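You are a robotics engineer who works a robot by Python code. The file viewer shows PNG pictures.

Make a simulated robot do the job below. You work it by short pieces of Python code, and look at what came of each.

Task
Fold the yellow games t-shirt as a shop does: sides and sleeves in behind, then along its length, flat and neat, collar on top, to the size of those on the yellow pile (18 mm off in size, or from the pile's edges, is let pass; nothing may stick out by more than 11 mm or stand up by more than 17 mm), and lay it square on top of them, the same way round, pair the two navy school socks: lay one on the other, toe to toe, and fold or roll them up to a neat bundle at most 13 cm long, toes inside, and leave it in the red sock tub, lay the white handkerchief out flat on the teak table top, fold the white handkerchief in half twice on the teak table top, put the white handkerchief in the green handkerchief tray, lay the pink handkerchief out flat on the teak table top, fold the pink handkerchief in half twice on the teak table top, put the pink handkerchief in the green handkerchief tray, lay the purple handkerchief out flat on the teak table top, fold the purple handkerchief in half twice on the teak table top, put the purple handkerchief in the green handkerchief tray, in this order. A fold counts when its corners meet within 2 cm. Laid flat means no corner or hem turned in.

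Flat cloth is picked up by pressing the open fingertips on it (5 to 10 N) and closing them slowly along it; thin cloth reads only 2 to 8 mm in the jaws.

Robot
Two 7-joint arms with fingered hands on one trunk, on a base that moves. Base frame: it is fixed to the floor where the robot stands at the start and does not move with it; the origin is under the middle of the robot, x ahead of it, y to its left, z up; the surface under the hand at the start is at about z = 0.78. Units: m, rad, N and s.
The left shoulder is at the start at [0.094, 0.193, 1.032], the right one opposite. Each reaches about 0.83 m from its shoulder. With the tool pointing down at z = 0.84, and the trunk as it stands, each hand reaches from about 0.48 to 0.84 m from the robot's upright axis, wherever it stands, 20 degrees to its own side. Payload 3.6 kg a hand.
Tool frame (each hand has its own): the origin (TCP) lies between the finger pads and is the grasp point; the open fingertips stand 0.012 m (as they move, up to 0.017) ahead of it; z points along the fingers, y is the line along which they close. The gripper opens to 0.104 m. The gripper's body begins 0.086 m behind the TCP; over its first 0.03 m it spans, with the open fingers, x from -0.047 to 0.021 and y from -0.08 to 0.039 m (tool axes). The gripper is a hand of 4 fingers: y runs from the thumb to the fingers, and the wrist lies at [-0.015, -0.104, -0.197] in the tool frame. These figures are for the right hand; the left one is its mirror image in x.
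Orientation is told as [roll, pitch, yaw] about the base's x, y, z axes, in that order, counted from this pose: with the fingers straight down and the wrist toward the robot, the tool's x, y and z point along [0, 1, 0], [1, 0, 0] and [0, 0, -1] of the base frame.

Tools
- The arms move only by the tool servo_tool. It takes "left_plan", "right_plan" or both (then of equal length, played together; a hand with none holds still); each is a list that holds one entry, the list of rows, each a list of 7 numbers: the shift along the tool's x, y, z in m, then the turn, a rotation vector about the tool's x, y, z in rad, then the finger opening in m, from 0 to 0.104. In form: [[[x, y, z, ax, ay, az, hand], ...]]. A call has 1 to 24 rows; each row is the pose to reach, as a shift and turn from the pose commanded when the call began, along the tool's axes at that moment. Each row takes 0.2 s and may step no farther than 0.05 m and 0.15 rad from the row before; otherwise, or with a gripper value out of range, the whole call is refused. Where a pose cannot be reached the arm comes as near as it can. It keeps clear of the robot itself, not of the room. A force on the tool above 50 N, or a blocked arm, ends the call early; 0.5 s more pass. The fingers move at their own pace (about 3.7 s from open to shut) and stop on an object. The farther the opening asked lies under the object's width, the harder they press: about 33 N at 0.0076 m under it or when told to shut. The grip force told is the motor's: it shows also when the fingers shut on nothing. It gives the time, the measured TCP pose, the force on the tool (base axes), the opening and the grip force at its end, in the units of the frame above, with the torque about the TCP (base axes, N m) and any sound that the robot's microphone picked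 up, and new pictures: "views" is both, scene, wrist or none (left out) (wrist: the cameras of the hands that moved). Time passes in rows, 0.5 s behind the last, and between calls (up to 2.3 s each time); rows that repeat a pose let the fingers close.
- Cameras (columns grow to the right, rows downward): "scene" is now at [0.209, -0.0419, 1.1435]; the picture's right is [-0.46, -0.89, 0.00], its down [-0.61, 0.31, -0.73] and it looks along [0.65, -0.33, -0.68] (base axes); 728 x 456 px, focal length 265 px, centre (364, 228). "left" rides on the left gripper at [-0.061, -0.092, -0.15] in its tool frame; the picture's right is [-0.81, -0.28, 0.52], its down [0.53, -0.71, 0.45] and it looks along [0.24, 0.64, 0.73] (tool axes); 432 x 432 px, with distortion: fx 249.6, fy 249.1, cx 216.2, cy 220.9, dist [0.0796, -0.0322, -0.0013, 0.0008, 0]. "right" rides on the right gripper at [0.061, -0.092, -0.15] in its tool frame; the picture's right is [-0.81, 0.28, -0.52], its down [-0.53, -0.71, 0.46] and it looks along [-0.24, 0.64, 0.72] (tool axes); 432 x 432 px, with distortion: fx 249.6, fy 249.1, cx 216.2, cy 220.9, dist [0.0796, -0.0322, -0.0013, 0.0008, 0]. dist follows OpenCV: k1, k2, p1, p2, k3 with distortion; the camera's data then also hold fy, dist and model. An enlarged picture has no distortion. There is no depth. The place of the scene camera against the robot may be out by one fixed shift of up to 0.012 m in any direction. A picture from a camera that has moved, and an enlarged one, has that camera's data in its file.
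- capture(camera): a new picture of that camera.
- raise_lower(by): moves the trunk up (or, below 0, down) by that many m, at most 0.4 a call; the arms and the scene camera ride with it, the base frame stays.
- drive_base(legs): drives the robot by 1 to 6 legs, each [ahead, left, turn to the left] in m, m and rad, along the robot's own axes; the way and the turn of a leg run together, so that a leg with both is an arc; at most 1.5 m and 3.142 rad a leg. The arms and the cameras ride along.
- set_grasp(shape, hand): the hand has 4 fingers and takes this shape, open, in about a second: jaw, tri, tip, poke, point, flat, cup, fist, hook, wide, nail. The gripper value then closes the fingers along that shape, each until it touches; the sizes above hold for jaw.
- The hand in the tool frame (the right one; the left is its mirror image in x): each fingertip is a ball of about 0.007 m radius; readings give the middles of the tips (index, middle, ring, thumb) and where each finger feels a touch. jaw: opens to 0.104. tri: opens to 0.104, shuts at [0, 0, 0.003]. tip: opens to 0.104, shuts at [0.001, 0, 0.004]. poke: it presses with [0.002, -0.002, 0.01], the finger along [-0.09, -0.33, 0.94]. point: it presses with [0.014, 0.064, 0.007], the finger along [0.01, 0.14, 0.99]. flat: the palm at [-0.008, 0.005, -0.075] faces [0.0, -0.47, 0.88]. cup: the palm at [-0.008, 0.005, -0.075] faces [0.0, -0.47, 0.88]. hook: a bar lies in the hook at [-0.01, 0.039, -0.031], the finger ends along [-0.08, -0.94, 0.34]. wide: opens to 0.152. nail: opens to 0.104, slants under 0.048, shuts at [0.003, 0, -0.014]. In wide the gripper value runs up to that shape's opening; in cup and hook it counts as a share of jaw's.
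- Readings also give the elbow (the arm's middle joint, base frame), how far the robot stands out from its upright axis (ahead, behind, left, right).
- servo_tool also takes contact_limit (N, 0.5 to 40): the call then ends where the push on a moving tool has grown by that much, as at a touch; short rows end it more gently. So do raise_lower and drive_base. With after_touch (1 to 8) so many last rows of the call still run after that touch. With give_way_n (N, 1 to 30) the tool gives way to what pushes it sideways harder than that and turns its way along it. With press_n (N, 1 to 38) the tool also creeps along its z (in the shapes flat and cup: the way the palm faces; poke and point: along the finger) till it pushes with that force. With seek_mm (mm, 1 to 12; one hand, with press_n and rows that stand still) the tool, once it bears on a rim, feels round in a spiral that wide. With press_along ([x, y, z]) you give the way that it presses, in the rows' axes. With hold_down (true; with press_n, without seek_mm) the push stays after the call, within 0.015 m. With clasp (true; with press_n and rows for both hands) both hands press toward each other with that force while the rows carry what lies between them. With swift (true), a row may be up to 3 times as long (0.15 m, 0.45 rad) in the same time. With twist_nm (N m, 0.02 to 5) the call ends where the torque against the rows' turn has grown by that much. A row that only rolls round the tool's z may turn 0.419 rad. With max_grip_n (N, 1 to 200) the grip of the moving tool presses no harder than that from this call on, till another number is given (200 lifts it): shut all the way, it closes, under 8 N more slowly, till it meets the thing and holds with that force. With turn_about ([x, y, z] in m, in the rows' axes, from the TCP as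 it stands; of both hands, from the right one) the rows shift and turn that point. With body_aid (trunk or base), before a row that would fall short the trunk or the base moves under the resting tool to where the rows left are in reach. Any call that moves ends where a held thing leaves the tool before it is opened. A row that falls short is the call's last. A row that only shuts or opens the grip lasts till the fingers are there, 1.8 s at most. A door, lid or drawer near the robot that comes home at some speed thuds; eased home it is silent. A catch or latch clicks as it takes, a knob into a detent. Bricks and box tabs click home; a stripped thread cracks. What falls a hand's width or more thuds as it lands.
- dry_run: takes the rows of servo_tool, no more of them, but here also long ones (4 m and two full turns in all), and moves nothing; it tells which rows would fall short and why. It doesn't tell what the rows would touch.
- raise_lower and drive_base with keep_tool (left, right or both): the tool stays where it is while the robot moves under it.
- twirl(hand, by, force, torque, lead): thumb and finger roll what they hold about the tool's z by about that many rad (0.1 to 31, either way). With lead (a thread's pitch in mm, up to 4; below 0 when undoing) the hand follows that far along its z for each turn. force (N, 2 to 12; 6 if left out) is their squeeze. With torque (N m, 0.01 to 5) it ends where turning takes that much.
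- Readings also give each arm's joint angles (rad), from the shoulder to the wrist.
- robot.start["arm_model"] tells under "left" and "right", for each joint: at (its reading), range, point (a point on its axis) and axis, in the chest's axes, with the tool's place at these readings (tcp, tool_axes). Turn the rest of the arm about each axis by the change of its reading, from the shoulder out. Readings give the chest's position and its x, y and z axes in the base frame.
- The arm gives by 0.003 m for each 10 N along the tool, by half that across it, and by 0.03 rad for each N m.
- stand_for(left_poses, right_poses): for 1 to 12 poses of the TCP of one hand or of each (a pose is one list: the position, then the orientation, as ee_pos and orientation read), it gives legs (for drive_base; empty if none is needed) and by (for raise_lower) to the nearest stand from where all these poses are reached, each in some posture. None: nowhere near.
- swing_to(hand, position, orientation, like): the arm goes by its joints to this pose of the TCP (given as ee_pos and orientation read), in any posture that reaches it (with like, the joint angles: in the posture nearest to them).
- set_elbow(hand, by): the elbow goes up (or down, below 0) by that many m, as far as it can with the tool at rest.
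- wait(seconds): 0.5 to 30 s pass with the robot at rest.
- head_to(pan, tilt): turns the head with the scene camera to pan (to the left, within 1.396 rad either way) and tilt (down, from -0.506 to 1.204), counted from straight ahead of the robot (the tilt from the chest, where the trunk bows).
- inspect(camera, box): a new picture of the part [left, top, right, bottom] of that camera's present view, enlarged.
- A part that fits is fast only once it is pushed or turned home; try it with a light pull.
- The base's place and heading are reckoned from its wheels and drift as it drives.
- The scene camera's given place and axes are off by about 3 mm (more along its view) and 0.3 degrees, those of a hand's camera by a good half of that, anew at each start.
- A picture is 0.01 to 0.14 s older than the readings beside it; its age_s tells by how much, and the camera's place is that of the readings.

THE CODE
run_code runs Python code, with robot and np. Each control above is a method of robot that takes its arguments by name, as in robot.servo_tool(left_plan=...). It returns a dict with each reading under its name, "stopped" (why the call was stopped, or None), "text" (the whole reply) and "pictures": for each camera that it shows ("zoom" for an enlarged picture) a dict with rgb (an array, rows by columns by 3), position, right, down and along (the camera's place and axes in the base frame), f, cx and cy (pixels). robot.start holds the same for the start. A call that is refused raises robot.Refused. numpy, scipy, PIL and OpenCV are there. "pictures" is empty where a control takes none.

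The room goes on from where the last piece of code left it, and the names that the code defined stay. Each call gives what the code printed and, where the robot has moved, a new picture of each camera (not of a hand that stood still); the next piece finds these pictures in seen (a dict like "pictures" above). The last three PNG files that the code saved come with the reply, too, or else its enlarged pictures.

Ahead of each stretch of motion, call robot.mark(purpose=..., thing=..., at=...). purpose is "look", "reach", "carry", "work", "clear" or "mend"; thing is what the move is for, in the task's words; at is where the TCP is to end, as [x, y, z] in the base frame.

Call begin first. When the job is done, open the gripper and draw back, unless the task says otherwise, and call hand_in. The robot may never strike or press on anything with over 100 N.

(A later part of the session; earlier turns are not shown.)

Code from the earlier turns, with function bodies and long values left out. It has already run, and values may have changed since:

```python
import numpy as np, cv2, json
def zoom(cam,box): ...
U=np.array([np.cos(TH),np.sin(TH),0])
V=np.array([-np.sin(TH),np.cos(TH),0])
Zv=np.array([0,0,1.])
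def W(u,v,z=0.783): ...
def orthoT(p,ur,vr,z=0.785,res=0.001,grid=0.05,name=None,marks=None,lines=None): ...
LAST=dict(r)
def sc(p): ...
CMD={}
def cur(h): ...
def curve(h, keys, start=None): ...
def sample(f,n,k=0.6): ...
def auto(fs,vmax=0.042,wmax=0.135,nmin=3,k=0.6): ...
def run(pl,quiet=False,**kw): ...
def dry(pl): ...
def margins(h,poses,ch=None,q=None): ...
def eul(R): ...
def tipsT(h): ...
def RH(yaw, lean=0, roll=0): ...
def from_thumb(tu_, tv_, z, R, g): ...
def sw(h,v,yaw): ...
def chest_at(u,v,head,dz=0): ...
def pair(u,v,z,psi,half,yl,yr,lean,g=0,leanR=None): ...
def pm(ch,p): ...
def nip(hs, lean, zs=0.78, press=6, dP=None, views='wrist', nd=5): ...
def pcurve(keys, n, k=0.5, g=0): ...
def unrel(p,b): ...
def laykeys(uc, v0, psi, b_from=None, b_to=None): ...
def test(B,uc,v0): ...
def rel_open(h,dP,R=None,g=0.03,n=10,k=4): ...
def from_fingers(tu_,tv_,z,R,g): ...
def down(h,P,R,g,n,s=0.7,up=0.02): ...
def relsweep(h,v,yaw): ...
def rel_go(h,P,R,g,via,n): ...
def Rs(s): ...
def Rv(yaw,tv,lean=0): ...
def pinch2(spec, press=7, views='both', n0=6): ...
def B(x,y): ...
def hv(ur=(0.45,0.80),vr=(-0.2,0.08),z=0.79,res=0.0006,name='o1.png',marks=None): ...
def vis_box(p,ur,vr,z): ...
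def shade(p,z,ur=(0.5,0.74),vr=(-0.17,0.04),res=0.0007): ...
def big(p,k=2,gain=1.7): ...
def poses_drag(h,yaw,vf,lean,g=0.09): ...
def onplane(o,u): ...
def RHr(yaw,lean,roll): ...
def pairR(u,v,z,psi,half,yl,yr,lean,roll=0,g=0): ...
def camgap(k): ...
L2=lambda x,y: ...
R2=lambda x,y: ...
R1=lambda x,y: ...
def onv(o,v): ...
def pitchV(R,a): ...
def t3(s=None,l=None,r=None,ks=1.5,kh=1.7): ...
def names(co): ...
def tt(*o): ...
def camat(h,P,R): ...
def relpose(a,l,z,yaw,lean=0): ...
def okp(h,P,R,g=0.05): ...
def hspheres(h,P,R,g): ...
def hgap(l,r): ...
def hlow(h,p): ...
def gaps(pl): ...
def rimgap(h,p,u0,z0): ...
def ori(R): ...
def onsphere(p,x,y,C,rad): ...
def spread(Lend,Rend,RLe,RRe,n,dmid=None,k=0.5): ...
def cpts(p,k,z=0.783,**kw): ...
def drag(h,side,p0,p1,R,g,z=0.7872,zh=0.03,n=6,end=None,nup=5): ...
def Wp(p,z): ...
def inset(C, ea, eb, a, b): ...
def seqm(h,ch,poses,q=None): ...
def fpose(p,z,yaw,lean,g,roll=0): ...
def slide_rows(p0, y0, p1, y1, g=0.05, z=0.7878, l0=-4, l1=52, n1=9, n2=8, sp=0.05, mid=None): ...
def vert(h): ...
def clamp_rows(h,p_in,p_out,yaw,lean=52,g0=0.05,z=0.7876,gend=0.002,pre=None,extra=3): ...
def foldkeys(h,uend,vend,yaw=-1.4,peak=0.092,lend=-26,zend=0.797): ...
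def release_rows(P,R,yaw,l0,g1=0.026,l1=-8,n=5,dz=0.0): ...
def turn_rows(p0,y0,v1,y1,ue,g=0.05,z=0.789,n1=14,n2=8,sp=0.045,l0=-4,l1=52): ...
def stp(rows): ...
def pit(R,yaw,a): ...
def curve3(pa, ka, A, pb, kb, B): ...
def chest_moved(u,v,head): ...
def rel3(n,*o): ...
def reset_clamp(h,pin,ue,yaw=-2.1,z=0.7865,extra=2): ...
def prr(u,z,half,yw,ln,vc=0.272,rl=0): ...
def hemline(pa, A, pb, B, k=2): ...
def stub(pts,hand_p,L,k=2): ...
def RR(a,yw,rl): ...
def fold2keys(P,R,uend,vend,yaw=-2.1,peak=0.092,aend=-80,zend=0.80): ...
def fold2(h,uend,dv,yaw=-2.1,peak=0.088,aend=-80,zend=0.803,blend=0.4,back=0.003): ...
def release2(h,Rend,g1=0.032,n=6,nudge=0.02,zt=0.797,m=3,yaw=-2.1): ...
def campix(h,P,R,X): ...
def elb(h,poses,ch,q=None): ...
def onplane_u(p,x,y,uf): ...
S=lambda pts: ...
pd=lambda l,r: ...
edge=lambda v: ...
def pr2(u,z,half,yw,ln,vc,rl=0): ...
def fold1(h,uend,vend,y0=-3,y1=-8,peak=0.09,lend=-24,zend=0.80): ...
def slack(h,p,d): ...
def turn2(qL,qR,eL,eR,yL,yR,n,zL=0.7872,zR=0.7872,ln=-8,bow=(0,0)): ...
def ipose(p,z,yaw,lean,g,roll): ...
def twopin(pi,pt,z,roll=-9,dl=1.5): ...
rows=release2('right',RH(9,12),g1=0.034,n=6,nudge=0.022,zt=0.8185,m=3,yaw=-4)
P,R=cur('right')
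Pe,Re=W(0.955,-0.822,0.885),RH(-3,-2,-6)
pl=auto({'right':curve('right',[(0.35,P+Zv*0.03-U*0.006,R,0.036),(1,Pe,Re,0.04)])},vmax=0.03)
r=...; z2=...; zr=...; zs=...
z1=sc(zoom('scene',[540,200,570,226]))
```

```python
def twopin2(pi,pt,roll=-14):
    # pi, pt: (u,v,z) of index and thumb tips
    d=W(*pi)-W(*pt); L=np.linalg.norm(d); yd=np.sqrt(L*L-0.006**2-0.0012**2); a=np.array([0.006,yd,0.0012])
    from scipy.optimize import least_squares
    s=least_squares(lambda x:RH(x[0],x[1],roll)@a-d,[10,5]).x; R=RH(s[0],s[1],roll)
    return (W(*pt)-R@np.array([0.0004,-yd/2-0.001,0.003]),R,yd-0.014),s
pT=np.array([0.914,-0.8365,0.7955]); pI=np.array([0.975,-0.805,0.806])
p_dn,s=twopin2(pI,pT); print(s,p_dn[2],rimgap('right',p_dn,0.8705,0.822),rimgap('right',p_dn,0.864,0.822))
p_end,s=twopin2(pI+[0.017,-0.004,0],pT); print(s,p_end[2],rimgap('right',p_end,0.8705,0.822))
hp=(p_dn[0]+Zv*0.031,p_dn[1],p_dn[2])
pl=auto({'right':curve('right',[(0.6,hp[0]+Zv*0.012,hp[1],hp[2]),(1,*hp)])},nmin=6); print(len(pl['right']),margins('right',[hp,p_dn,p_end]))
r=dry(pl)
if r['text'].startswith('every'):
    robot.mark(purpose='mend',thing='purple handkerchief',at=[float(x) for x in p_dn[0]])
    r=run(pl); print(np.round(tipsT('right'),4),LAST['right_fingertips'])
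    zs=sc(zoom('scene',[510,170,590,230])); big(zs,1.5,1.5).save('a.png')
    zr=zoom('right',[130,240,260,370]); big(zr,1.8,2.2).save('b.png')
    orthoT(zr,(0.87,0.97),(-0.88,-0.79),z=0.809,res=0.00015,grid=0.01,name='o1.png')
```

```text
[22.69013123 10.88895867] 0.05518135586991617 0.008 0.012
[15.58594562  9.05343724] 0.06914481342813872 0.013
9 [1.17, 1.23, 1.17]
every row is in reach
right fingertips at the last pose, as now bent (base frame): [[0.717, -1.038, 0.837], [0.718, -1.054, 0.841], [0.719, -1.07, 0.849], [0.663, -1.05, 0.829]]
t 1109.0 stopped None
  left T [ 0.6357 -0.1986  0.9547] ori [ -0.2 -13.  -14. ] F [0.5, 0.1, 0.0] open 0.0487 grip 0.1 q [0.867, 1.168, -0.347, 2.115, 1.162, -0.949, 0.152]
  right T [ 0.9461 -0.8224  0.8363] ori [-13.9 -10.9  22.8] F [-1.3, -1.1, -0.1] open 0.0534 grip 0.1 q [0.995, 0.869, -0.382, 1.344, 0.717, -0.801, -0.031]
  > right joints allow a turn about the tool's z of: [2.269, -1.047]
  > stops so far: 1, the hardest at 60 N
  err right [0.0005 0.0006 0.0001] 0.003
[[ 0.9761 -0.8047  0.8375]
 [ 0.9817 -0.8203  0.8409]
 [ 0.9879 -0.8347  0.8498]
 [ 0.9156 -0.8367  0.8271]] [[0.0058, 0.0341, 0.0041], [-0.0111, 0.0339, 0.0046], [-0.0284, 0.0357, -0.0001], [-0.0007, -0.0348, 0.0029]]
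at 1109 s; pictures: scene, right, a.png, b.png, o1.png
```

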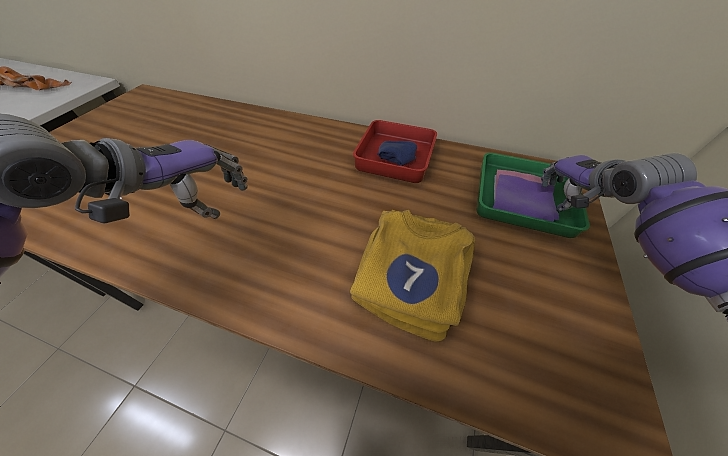

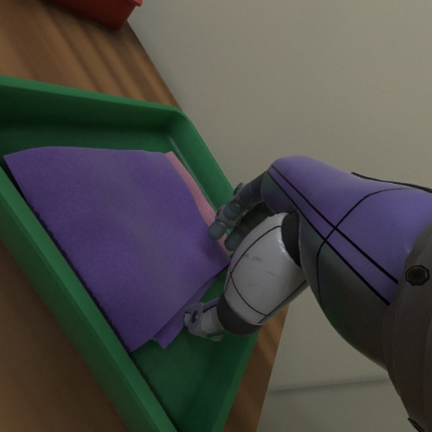

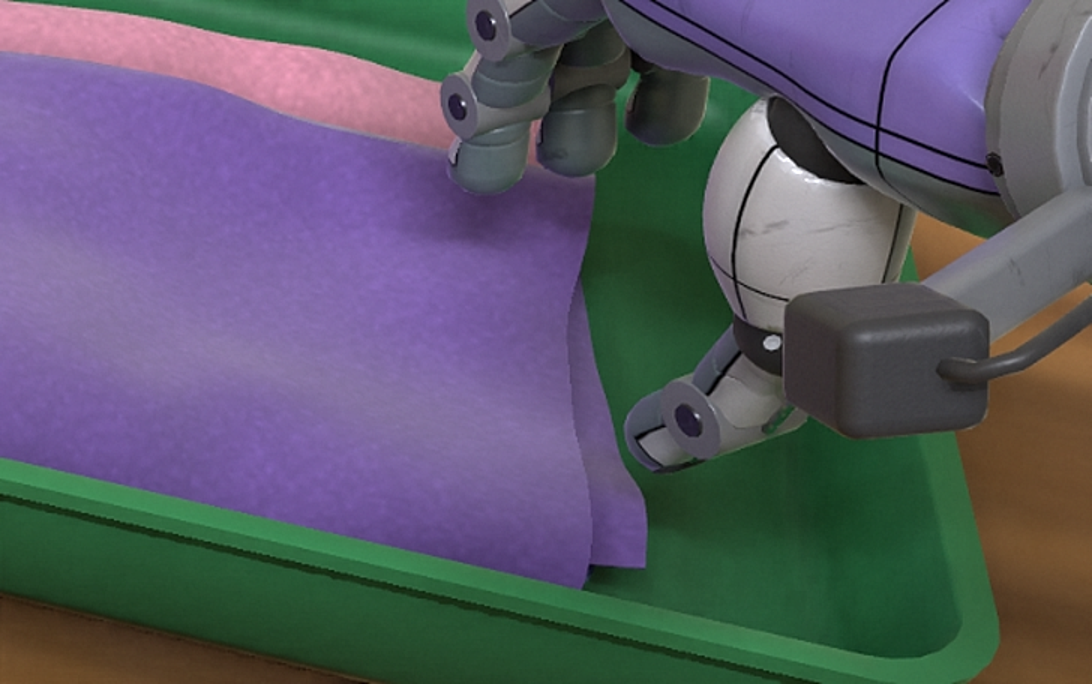

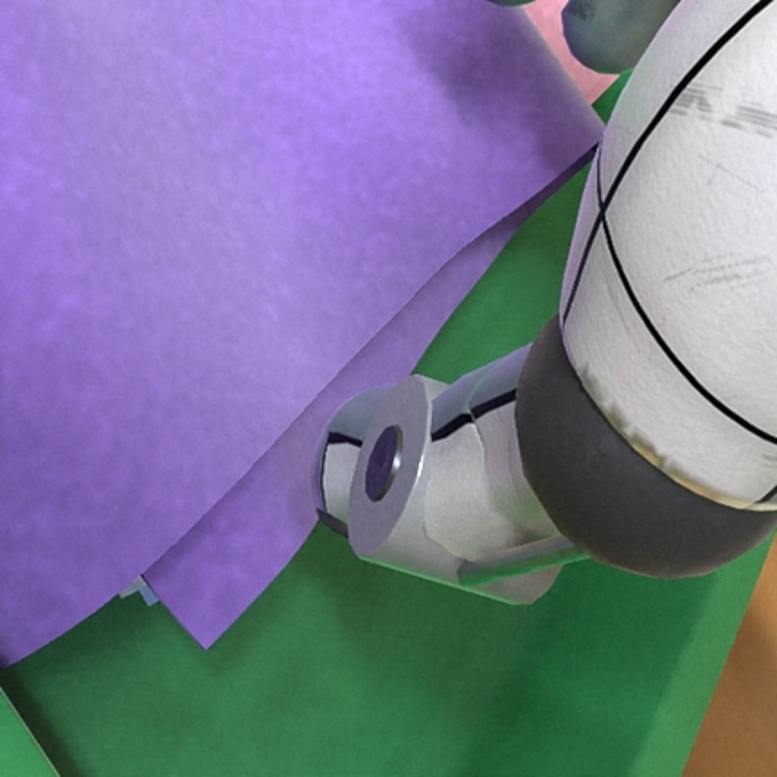

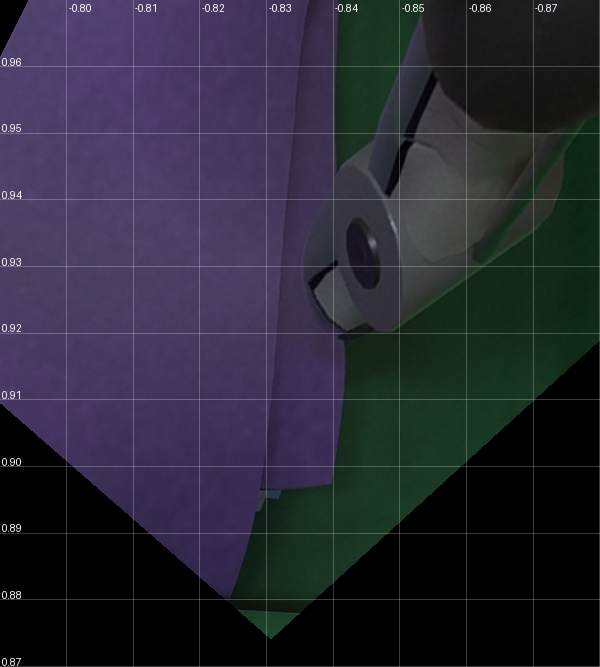

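```python
rows=[(p_dn[0]+Zv*dz-U*0.001,p_dn[1],CMD['right']) for dz in (0.024,0.016,0.009,0.004,0.001,-0.001)]
robot.mark(purpose='mend',thing='purple handkerchief',at=[float(x) for x in rows[-1][0]])
r=run({'right':rows},contact_limit=3); print(np.round(tipsT('right'),4))
zs=sc(zoom('scene',[485,160,595,240])); big(zs,1.5,1.5).save('a.png')
zr=zoom('right',[120,200,270,370]); big(zr,1.8,2.2).save('b.png')
```

```text
t 1111.4 stopped stopped in row 6 (right hand): the force on the tool changed by as much as was asked; the commanded pose now lies on the row's line, as far along as the tool got
  left T [ 0.6355 -0.1986  0.9547] ori [ -0.2 -13.  -14. ] F [0.5, 0.1, 0.2] open 0.0487 grip 0.1 q [0.867, 1.168, -0.347, 2.115, 1.162, -0.949, 0.152]
  right T [ 0.945  -0.8224  0.8068] ori [-13.9 -10.8  22.8] F [-0.7, -1.2, 2.6] open 0.0554 grip 0.1 q [0.974, 0.836, -0.393, 1.285, 0.702, -0.731, -0.051]
  > right joints allow a turn about the tool's z of: [2.094, -1.047]
  > stops so far: 1, the hardest at 60 N
  > stopped in row 6 (right hand): the force on the tool changed by as much as was asked; the commanded pose now lies on the row's line, as far along as the tool got
  err right [0.0004 0.0006 0.0026] 0.003
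[[ 0.975  -0.8047  0.8079]
 [ 0.9806 -0.8203  0.8114]
 [ 0.9868 -0.8347  0.8203]
 [ 0.9137 -0.8367  0.7975]]
at 1112 s; pictures: scene, right, a.png, b.png
```

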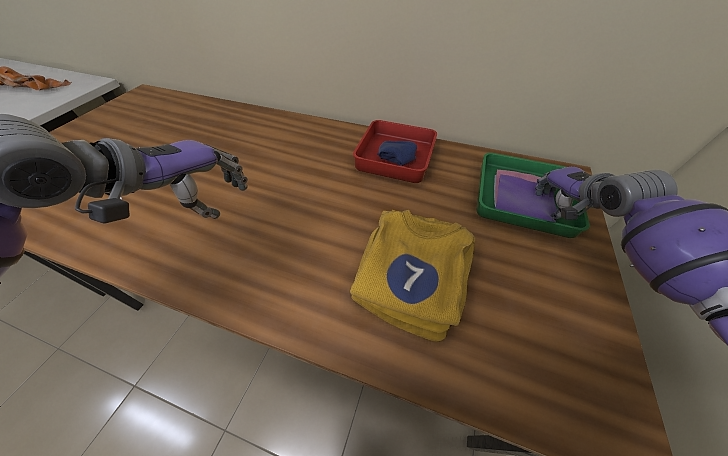

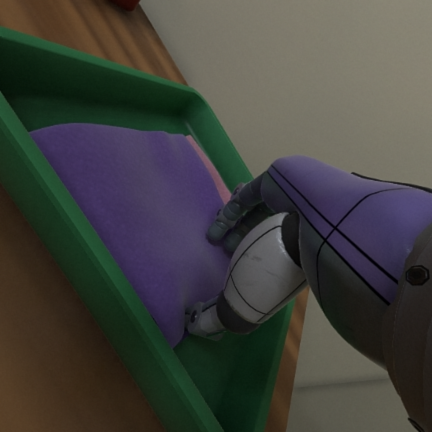

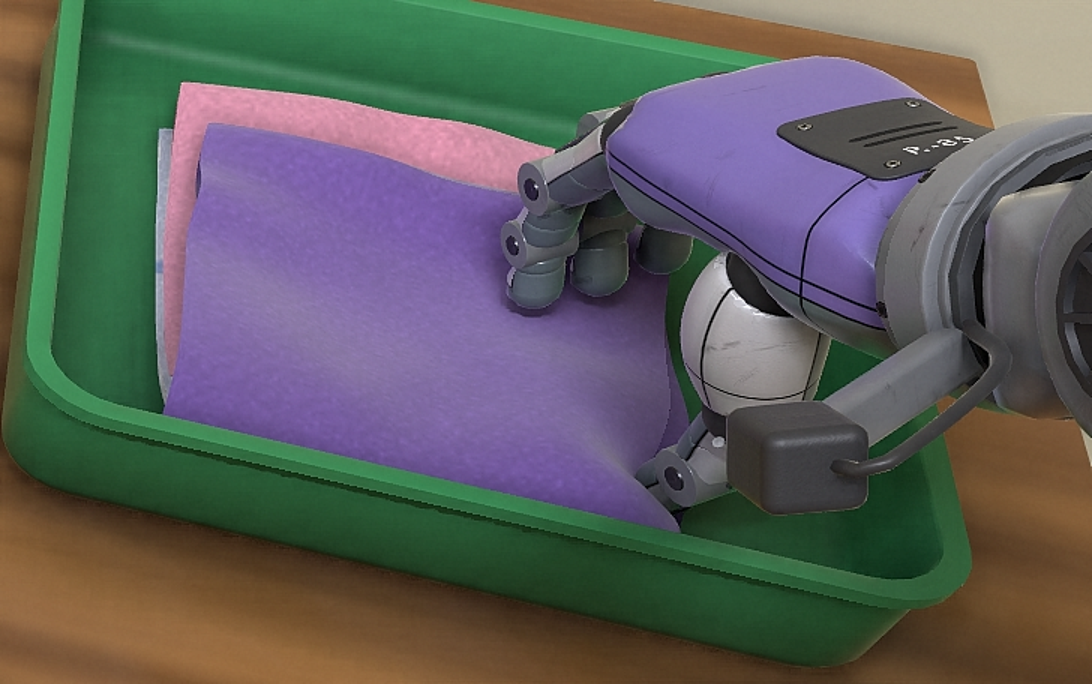

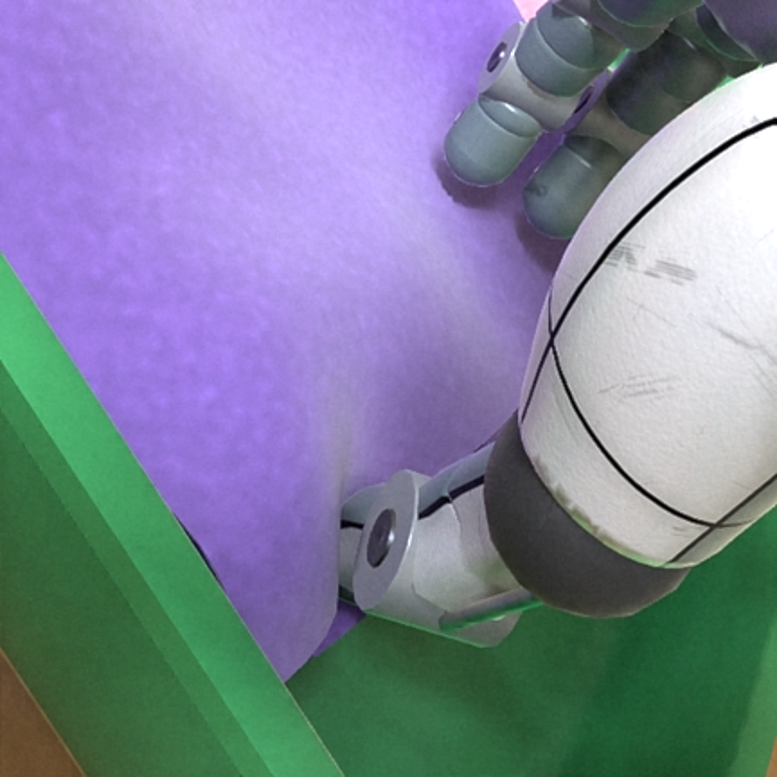

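```python
z0=sc(zoom('scene',[485,160,595,240]))
pT=np.array([0.913,-0.8370,0.7966]); pI=np.array([0.974,-0.805,0.8005])
rows=[twopin2(pI+[0,0,0.004],pT)[0],twopin2(pI,pT)[0]]; rows=[(P,R,CMD['right']) for P,R,g in rows]
for k in (0.5,1,1): rows.append(twopin2(pI+np.array([0.0095,-0.002,0])*k,pT)[0])
print([round(float(p[2]),4) for p in rows])
robot.mark(purpose='mend',thing='purple handkerchief',at=[float(x) for x in rows[-1][0]])
r=run({'right':rows}); print(np.round(tipsT('right'),4))
zs=sc(zoom('scene',[485,160,595,240])); big(zs,1.5,1.5).save('a.png')
zr=zoom('right',[120,200,270,370]); big(zr,1.8,2.2).save('b.png')
```

```text
[0.0552, 0.0552, 0.0585, 0.0625, 0.0625]
t 1113.0 stopped None
  left T [ 0.6356 -0.1987  0.9548] ori [ -0.2 -13.  -14. ] F [0.5, 0.1, 0.0] open 0.0487 grip 0.0 q [0.867, 1.168, -0.347, 2.115, 1.162, -0.949, 0.152]
  right T [ 0.9492 -0.8243  0.8031] ori [-14.1  -5.1  18.8] F [-1.0, -1.1, 0.3] open 0.0626 grip 0.0 q [1.07, 0.787, -0.433, 1.208, 0.637, -0.862, -0.009]
  > right joints allow a turn about the tool's z of: [1.745, -0.873]
  > stops so far: 1, the hardest at 60 N
  err right [-0.0004 -0.0002  0.0002] 0.005
[[ 0.9835 -0.8073  0.801 ]
 [ 0.9897 -0.8238  0.8054]
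 [ 0.9944 -0.8373  0.8131]
 [ 0.9099 -0.8369  0.797 ]]
at 1113 s; pictures: scene, right, a.png, b.png
```

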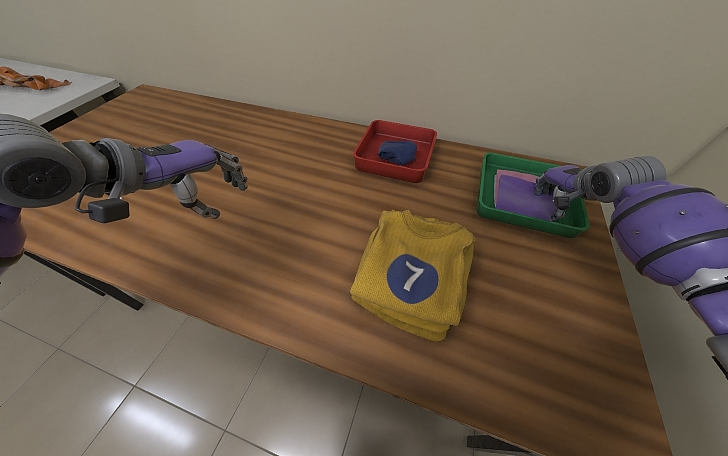

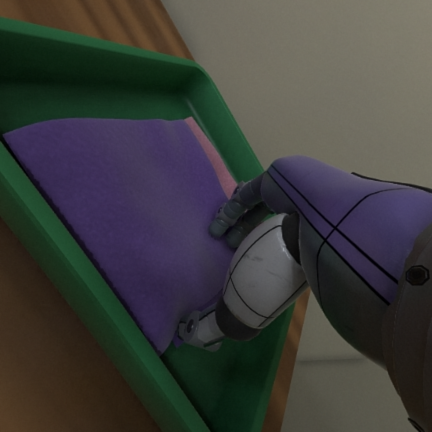

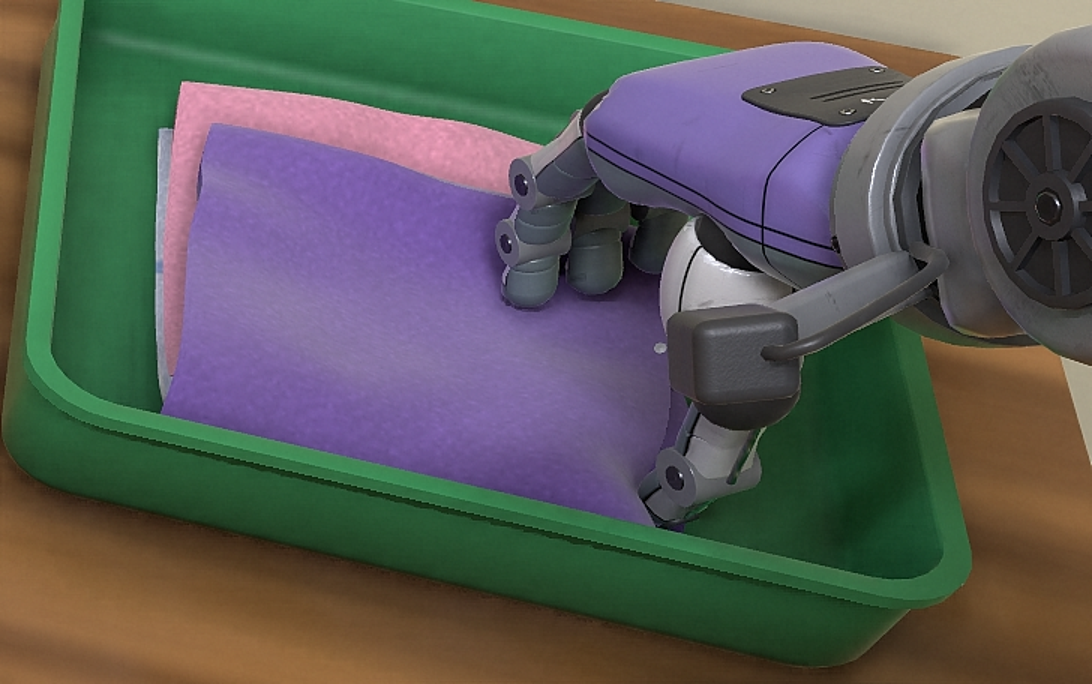

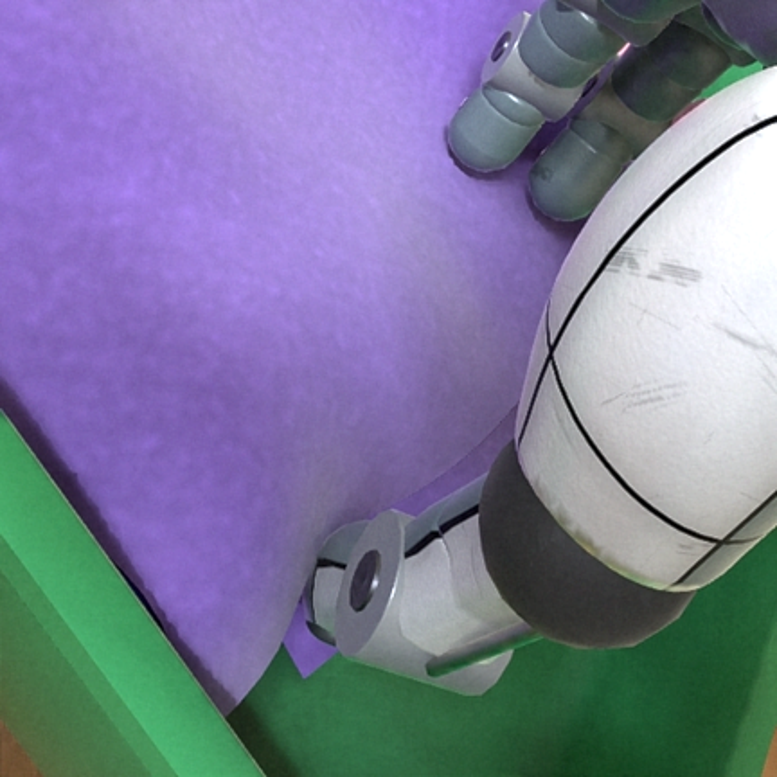

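```python
pT=np.array([0.9125,-0.8372,0.7960]); pI=np.array([0.9835,-0.807,0.7972])
rows=[twopin2(pI+[0,0,0.0015],pT)[0],twopin2(pI,pT)[0]]; rows=[(P,R,CMD['right']) for P,R,g in rows]
for k in (0.5,1,1): rows.append(twopin2(pI+np.array([0.0105,-0.002,0])*k,pT)[0])
print([round(float(p[2]),4) for p in rows])
robot.mark(purpose='mend',thing='purple handkerchief',at=[float(x) for x in rows[-1][0]])
r=run({'right':rows}); print(np.round(tipsT('right'),4))
zs=sc(zoom('scene',[485,160,595,240])); big(zs,1.5,1.5).save('a.png')
zr=zoom('right',[120,200,270,370]); big(zr,1.8,2.2).save('b.png')
```

```text
[0.0625, 0.0625, 0.0674, 0.072, 0.072]
t 1114.5 stopped None
  left T [ 0.6355 -0.1986  0.9548] ori [ -0.2 -13.  -14. ] F [0.4, 0.0, 0.0] open 0.0487 grip 0.1 q [0.867, 1.168, -0.347, 2.115, 1.162, -0.949, 0.152]
  right T [ 0.9546 -0.8255  0.801 ] ori [-13.9  -2.7  15.3] F [-0.8, -0.7, 2.0] open 0.0721 grip 7.1 q [1.131, 0.749, -0.449, 1.14, 0.592, -0.918, 0.026]
  > right joints allow a turn about the tool's z of: [1.571, -0.698]
  > stops so far: 1, the hardest at 60 N
  err right [-0.0001 -0.0003  0.    ] 0.003
[[ 0.9949 -0.8098  0.797 ]
 [ 0.9983 -0.8259  0.8016]
 [ 1.0001 -0.8417  0.8095]
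 [ 0.913  -0.8378  0.7959]]
at 1115 s; pictures: scene, right, a.png, b.png
```

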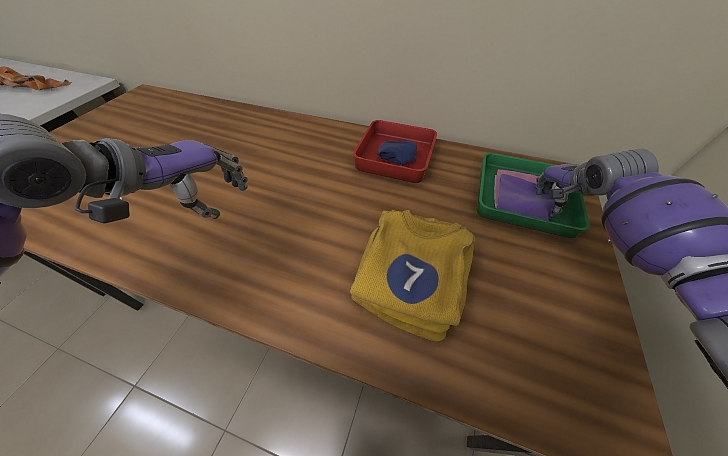

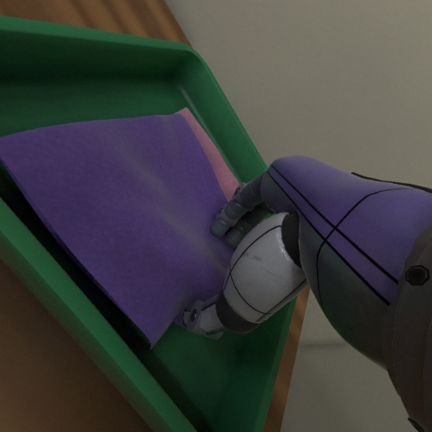

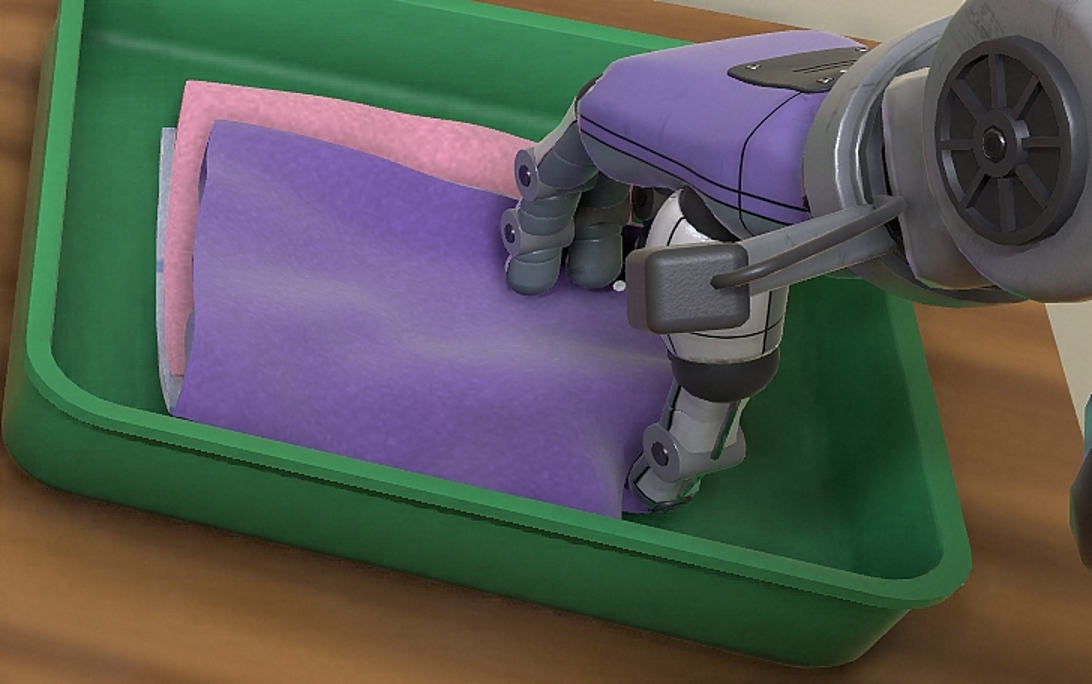

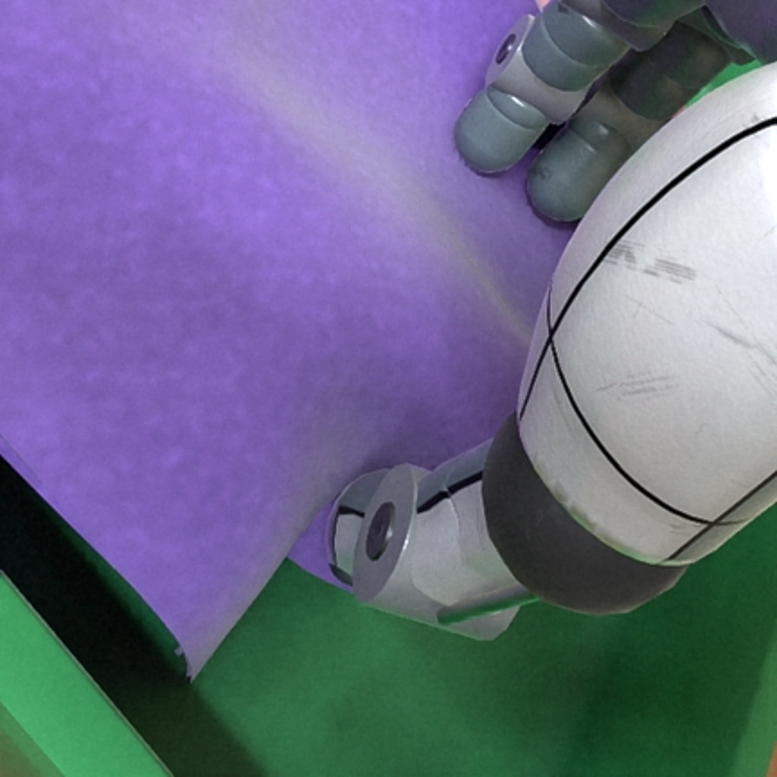

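```python
for z in (0.786,0.792,0.80): cpts(zr,1.8,z=z,upper=(190,683),junction=(290,557),underEdge=(355,592))
print('junction',tt((zs,622/1.5,512/1.5),(zr,290/1.8,557/1.8)))
z2=zoom('right',[135,290,215,370]); big(z2,1.8,2.8).save('a.png')
z1=sc(zoom('scene',[538,200,568,226])); big(z1,1.3,2.2).save('b.png')
zl=zoom('left',[370,0,432,62]); big(zl,1.6,1.9).save('c.png')
```

```text
{'upper': [0.8939, -0.8278], 'junction': [0.9151, -0.8298], 'underEdge': [0.9191, -0.8416]}
{'upper': [0.8915, -0.8249], 'junction': [0.9117, -0.8268], 'underEdge': [0.9155, -0.8381]}
{'upper': [0.8882, -0.8211], 'junction': [0.9072, -0.8228], 'underEdge': [0.9108, -0.8335]}
junction (array([ 0.9115, -0.8283,  0.7922]), np.float64(0.0015))
at 1115 s; pictures: a.png, b.png, c.png
```

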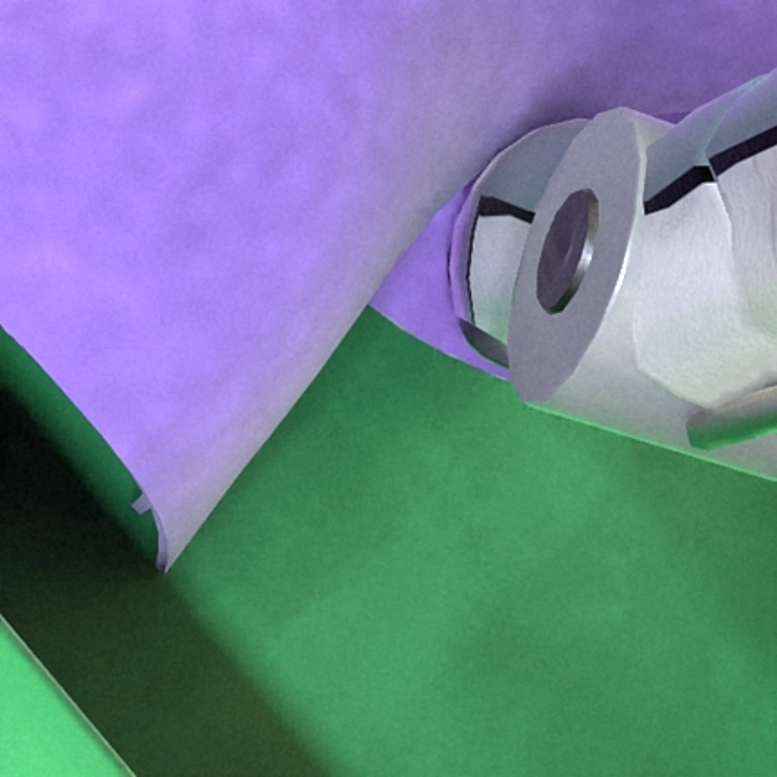

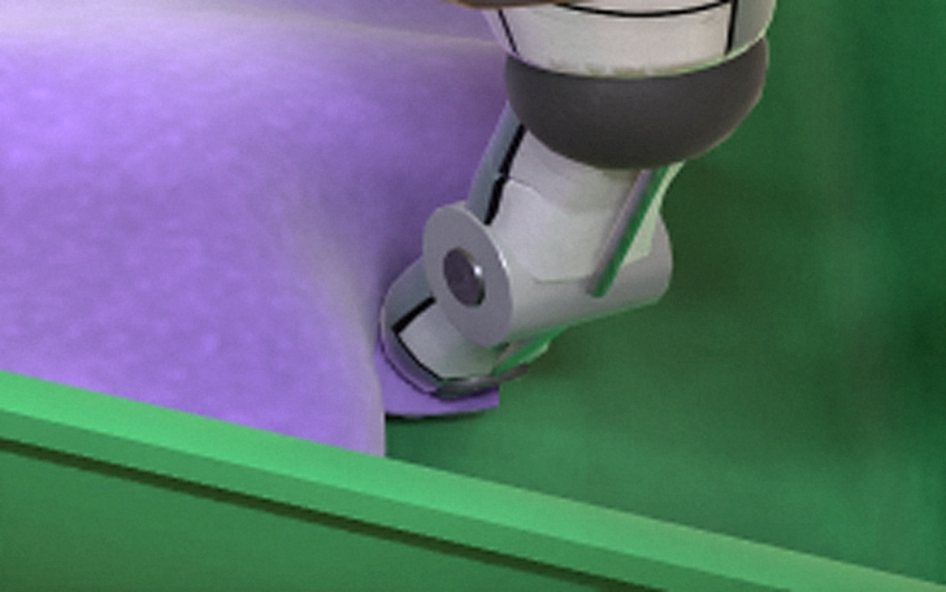

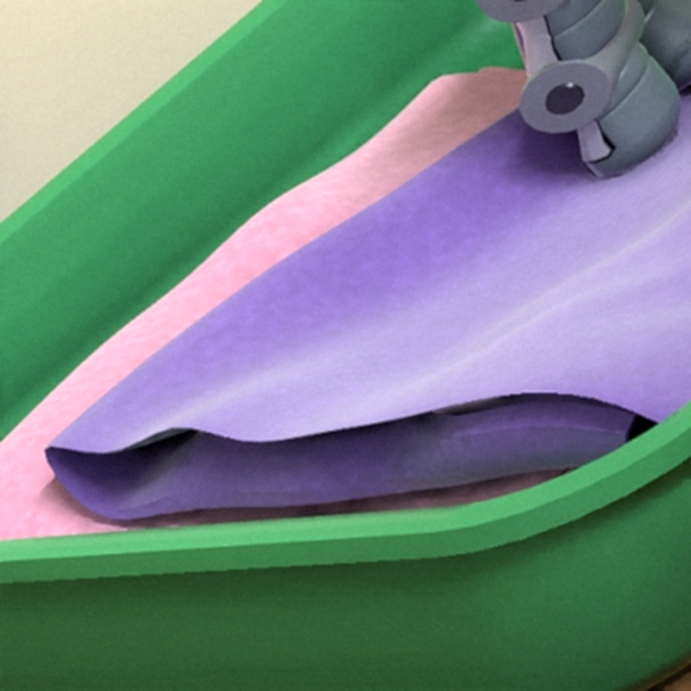

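```python
P,R=cur('right'); g=CMD['right']
th=np.array(tipsT('right')[3]); ix=np.array(tipsT('right')[0]); print(th,ix)
rows=[]
for du,dzi,dzt in ((0,0.004,0),(-0.003,0.008,0),(-0.007,0.009,0),(-0.010,0.009,0),(-0.0105,0.014,0.004),(-0.010,0.025,0.016)):
    p=twopin2(ix+[du,0,dzi],th+[du,0.001*(du<-0.005),dzt-0.0002])[0]; rows.append((p[0],p[1],g))
print([rimgap('right',p,0.8705,0.822) for p in rows])
Rh=RH(3,9,0); hp=(from_thumb(0.992,-0.778,0.835,Rh,0.04),Rh,0.04)
f=curve('right',[(0.25,rows[-1][0]+Zv*0.024+U*0.004,rows[-1][1],g),(1,*hp)],start=rows[-1])
rows+=sample(f,9,0.4); print(stp(rows),margins('right',rows[::3]+[hp])); r=dry({'right':rows})
```

```text
[ 0.91301887 -0.8377834   0.79587773] [ 0.99488685 -0.80982778  0.796963  ]
[0.017, 0.013, 0.01, 0.008, 0.011, 0.02]
(np.float64(0.017396809239418623), np.float64(0.05296242233476825)) [1.13, 1.16, 1.1, 1.08, 1.03, 0.82]
every row is in reach
right fingertips at the last pose, as now bent (base frame): [[0.811, -1.025, 0.845], [0.807, -1.041, 0.845], [0.801, -1.057, 0.848], [0.739, -1.015, 0.834]]
at 1115 s; pictures: scene
```

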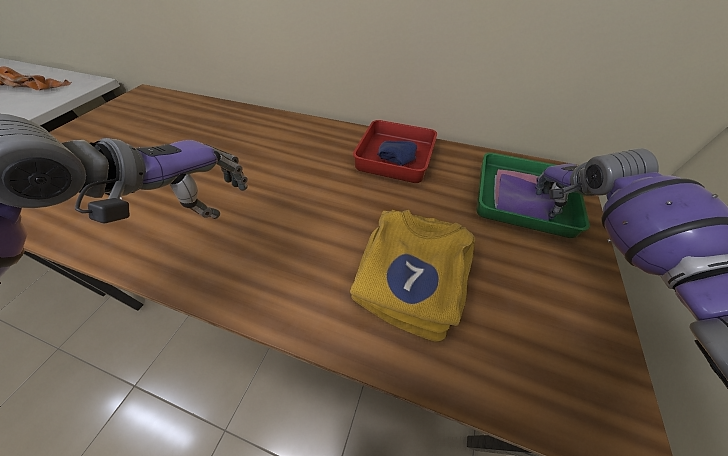

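```python
robot.mark(purpose='mend',thing='purple handkerchief',at=[float(x) for x in hp[0]])
r=run({'right':rows[:9]}); print(np.round(tipsT('right'),4)); rest=rows[9:]
zs=sc(zoom('scene',[485,160,595,240])); big(zs,1.5,1.5).save('a.png')
zr=zoom('right',[90,230,250,390]); big(zr,1.8,2.2).save('b.png')
zl=zoom('left',[370,0,432,62]); big(zl,1.6,1.9).save('c.png')
```

```text
t 1115.9 stopped stopped in row 4 (right hand): the held thing left the tool; the commanded pose is now the measured one
  left T [ 0.6355 -0.1987  0.9548] ori [ -0.2 -13.  -14. ] F [0.5, 0.3, 0.0] open 0.0487 grip 0.0 q [0.867, 1.168, -0.347, 2.115, 1.162, -0.949, 0.152]
  right T [ 0.9456 -0.8257  0.8051] ori [-14.3  -8.8  14.5] F [-1.1, -1.1, 0.1] open 0.0726 grip 0.0 q [0.998, 0.791, -0.393, 1.292, 0.506, -0.845, 0.157]
  > right joints allow a turn about the tool's z of: [1.92, -1.047]
  > stops so far: 1, the hardest at 60 N
  > stopped in row 4 (right hand): the held thing left the tool; the commanded pose is now the measured one
  err right [-0.0047 -0.0007 -0.0401] 0.024
[[ 0.9863 -0.8106  0.8057]
 [ 0.9891 -0.8269  0.8103]
 [ 0.9921 -0.842   0.8166]
 [ 0.9047 -0.8372  0.7954]]
at 1116 s; pictures: scene, right, a.png, b.png, c.png
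```

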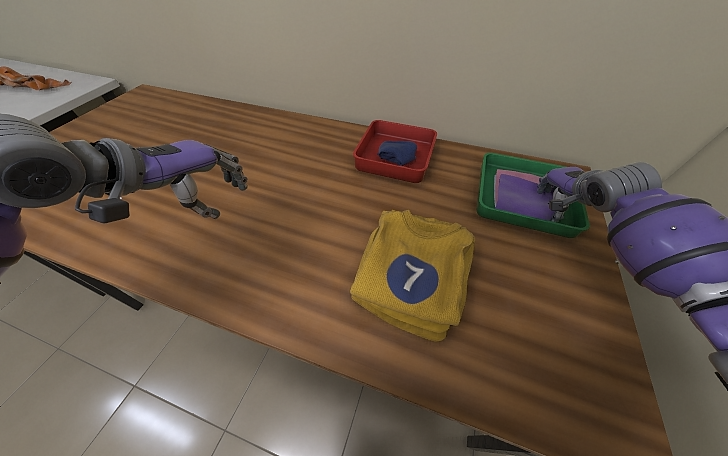

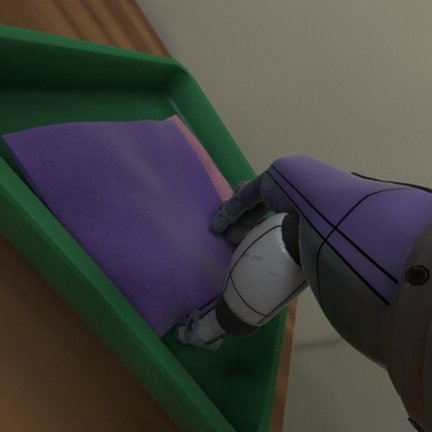

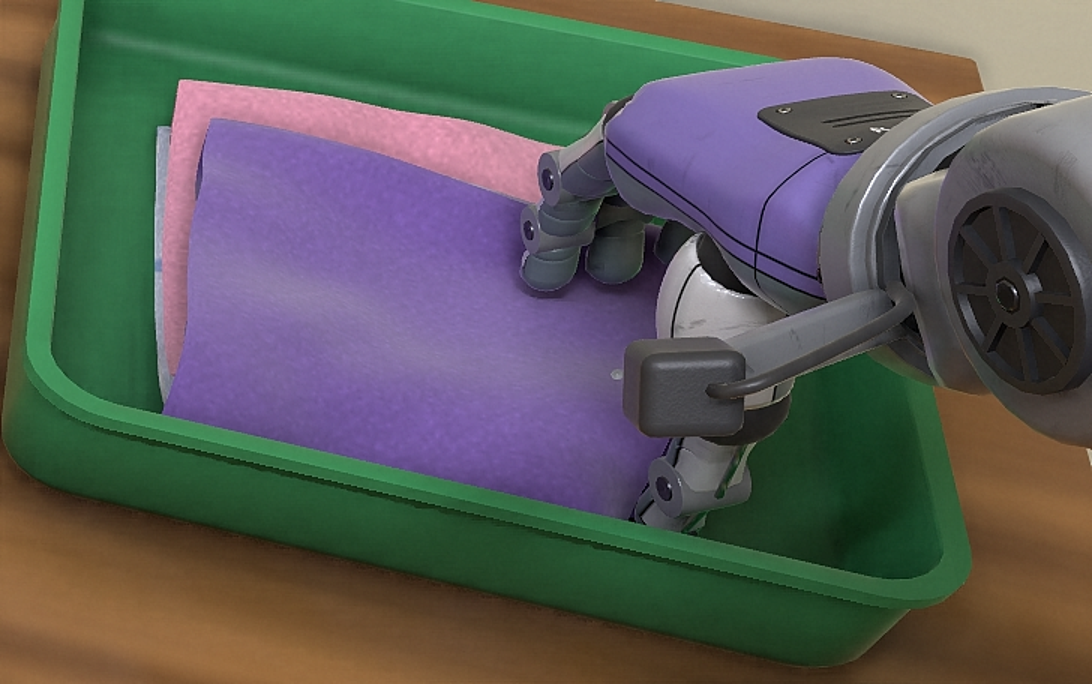

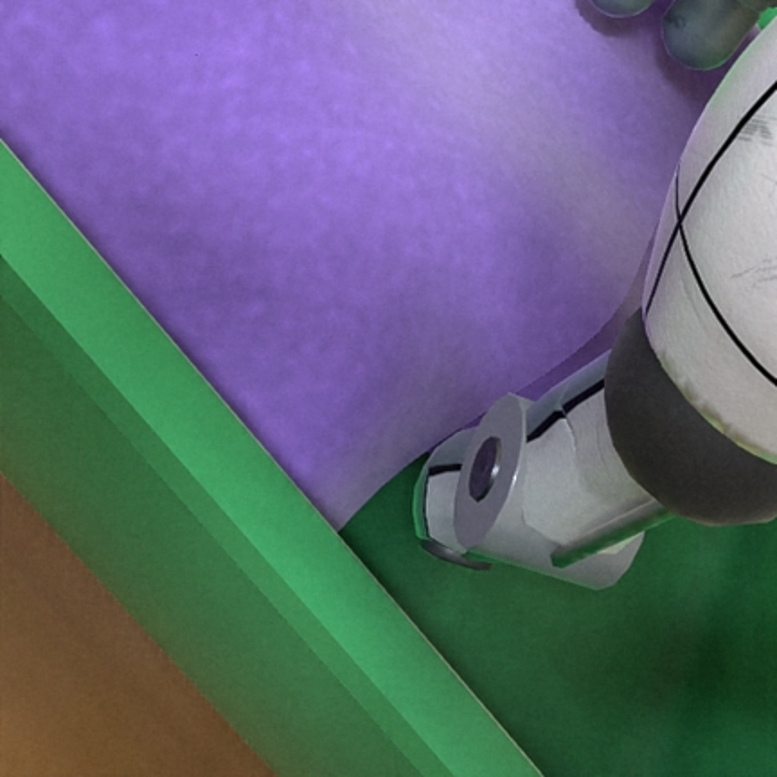

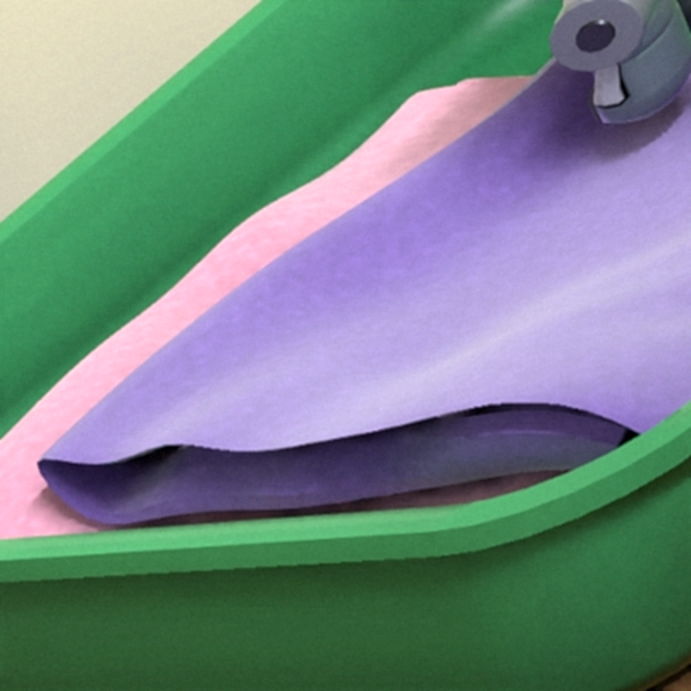

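```python
P,R=cur('right')
Pe,Re=W(0.975,-0.812,0.872),RH(4,3,-6)
for p in ((0.885,-0.83,0.787),(0.92,-0.845,0.8)): print(campix('right',Pe,Re,W(*p)))
pl=auto({'right':curve('right',[(0.4,P+Zv*0.032-V*0.002,R,0.07),(1,Pe,Re,0.05)])},vmax=0.025); print(len(pl['right']))
robot.mark(purpose='mend',thing='purple handkerchief',at=[float(x) for x in Pe])
r=run(pl)
zs=sc(zoom('scene',[485,160,595,240])); big(zs,1.5,1.5).save('a.png')
zr=zoom('right',[0,132,300,432]); big(zr,2,1.9).save('b.png')
c,_=campix('right',*cur('right'),W(0.905,-0.835,0.795))
z2=zoom('right',[int(c[0]-36),min(360,int(c[1]-36)),int(c[0]+36),min(432,int(c[1]+36))]); big(z2,1.8,3.0).save('c.png')
```

```text
(array([120., 419.]), array([ 0.871, -0.743,  1.01 ]))
(array([167., 376.]), array([ 0.871, -0.743,  1.01 ]))
4
t 1117.6 stopped None
  left T [ 0.6357 -0.1988  0.9549] ori [ -0.1 -13.  -14. ] F [0.5, 0.0, 0.2] open 0.0487 grip 0.0 q [0.867, 1.168, -0.347, 2.115, 1.162, -0.949, 0.152]
  right T [ 0.9751 -0.8123  0.8722] ori [-5.9 -2.9  3.9] F [-0.9, -1.3, 0.0] open 0.0526 grip 1.3 q [1.279, 0.712, -0.387, 1.129, 0.56, -1.121, 0.19]
  > right joints allow a turn about the tool's z of: [1.396, -0.873]
  > stops so far: 1, the hardest at 60 N
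  err right [ 0.0001 -0.0003  0.0002] 0.003
at 1118 s; pictures: scene, right, a.png, b.png, c.png
```

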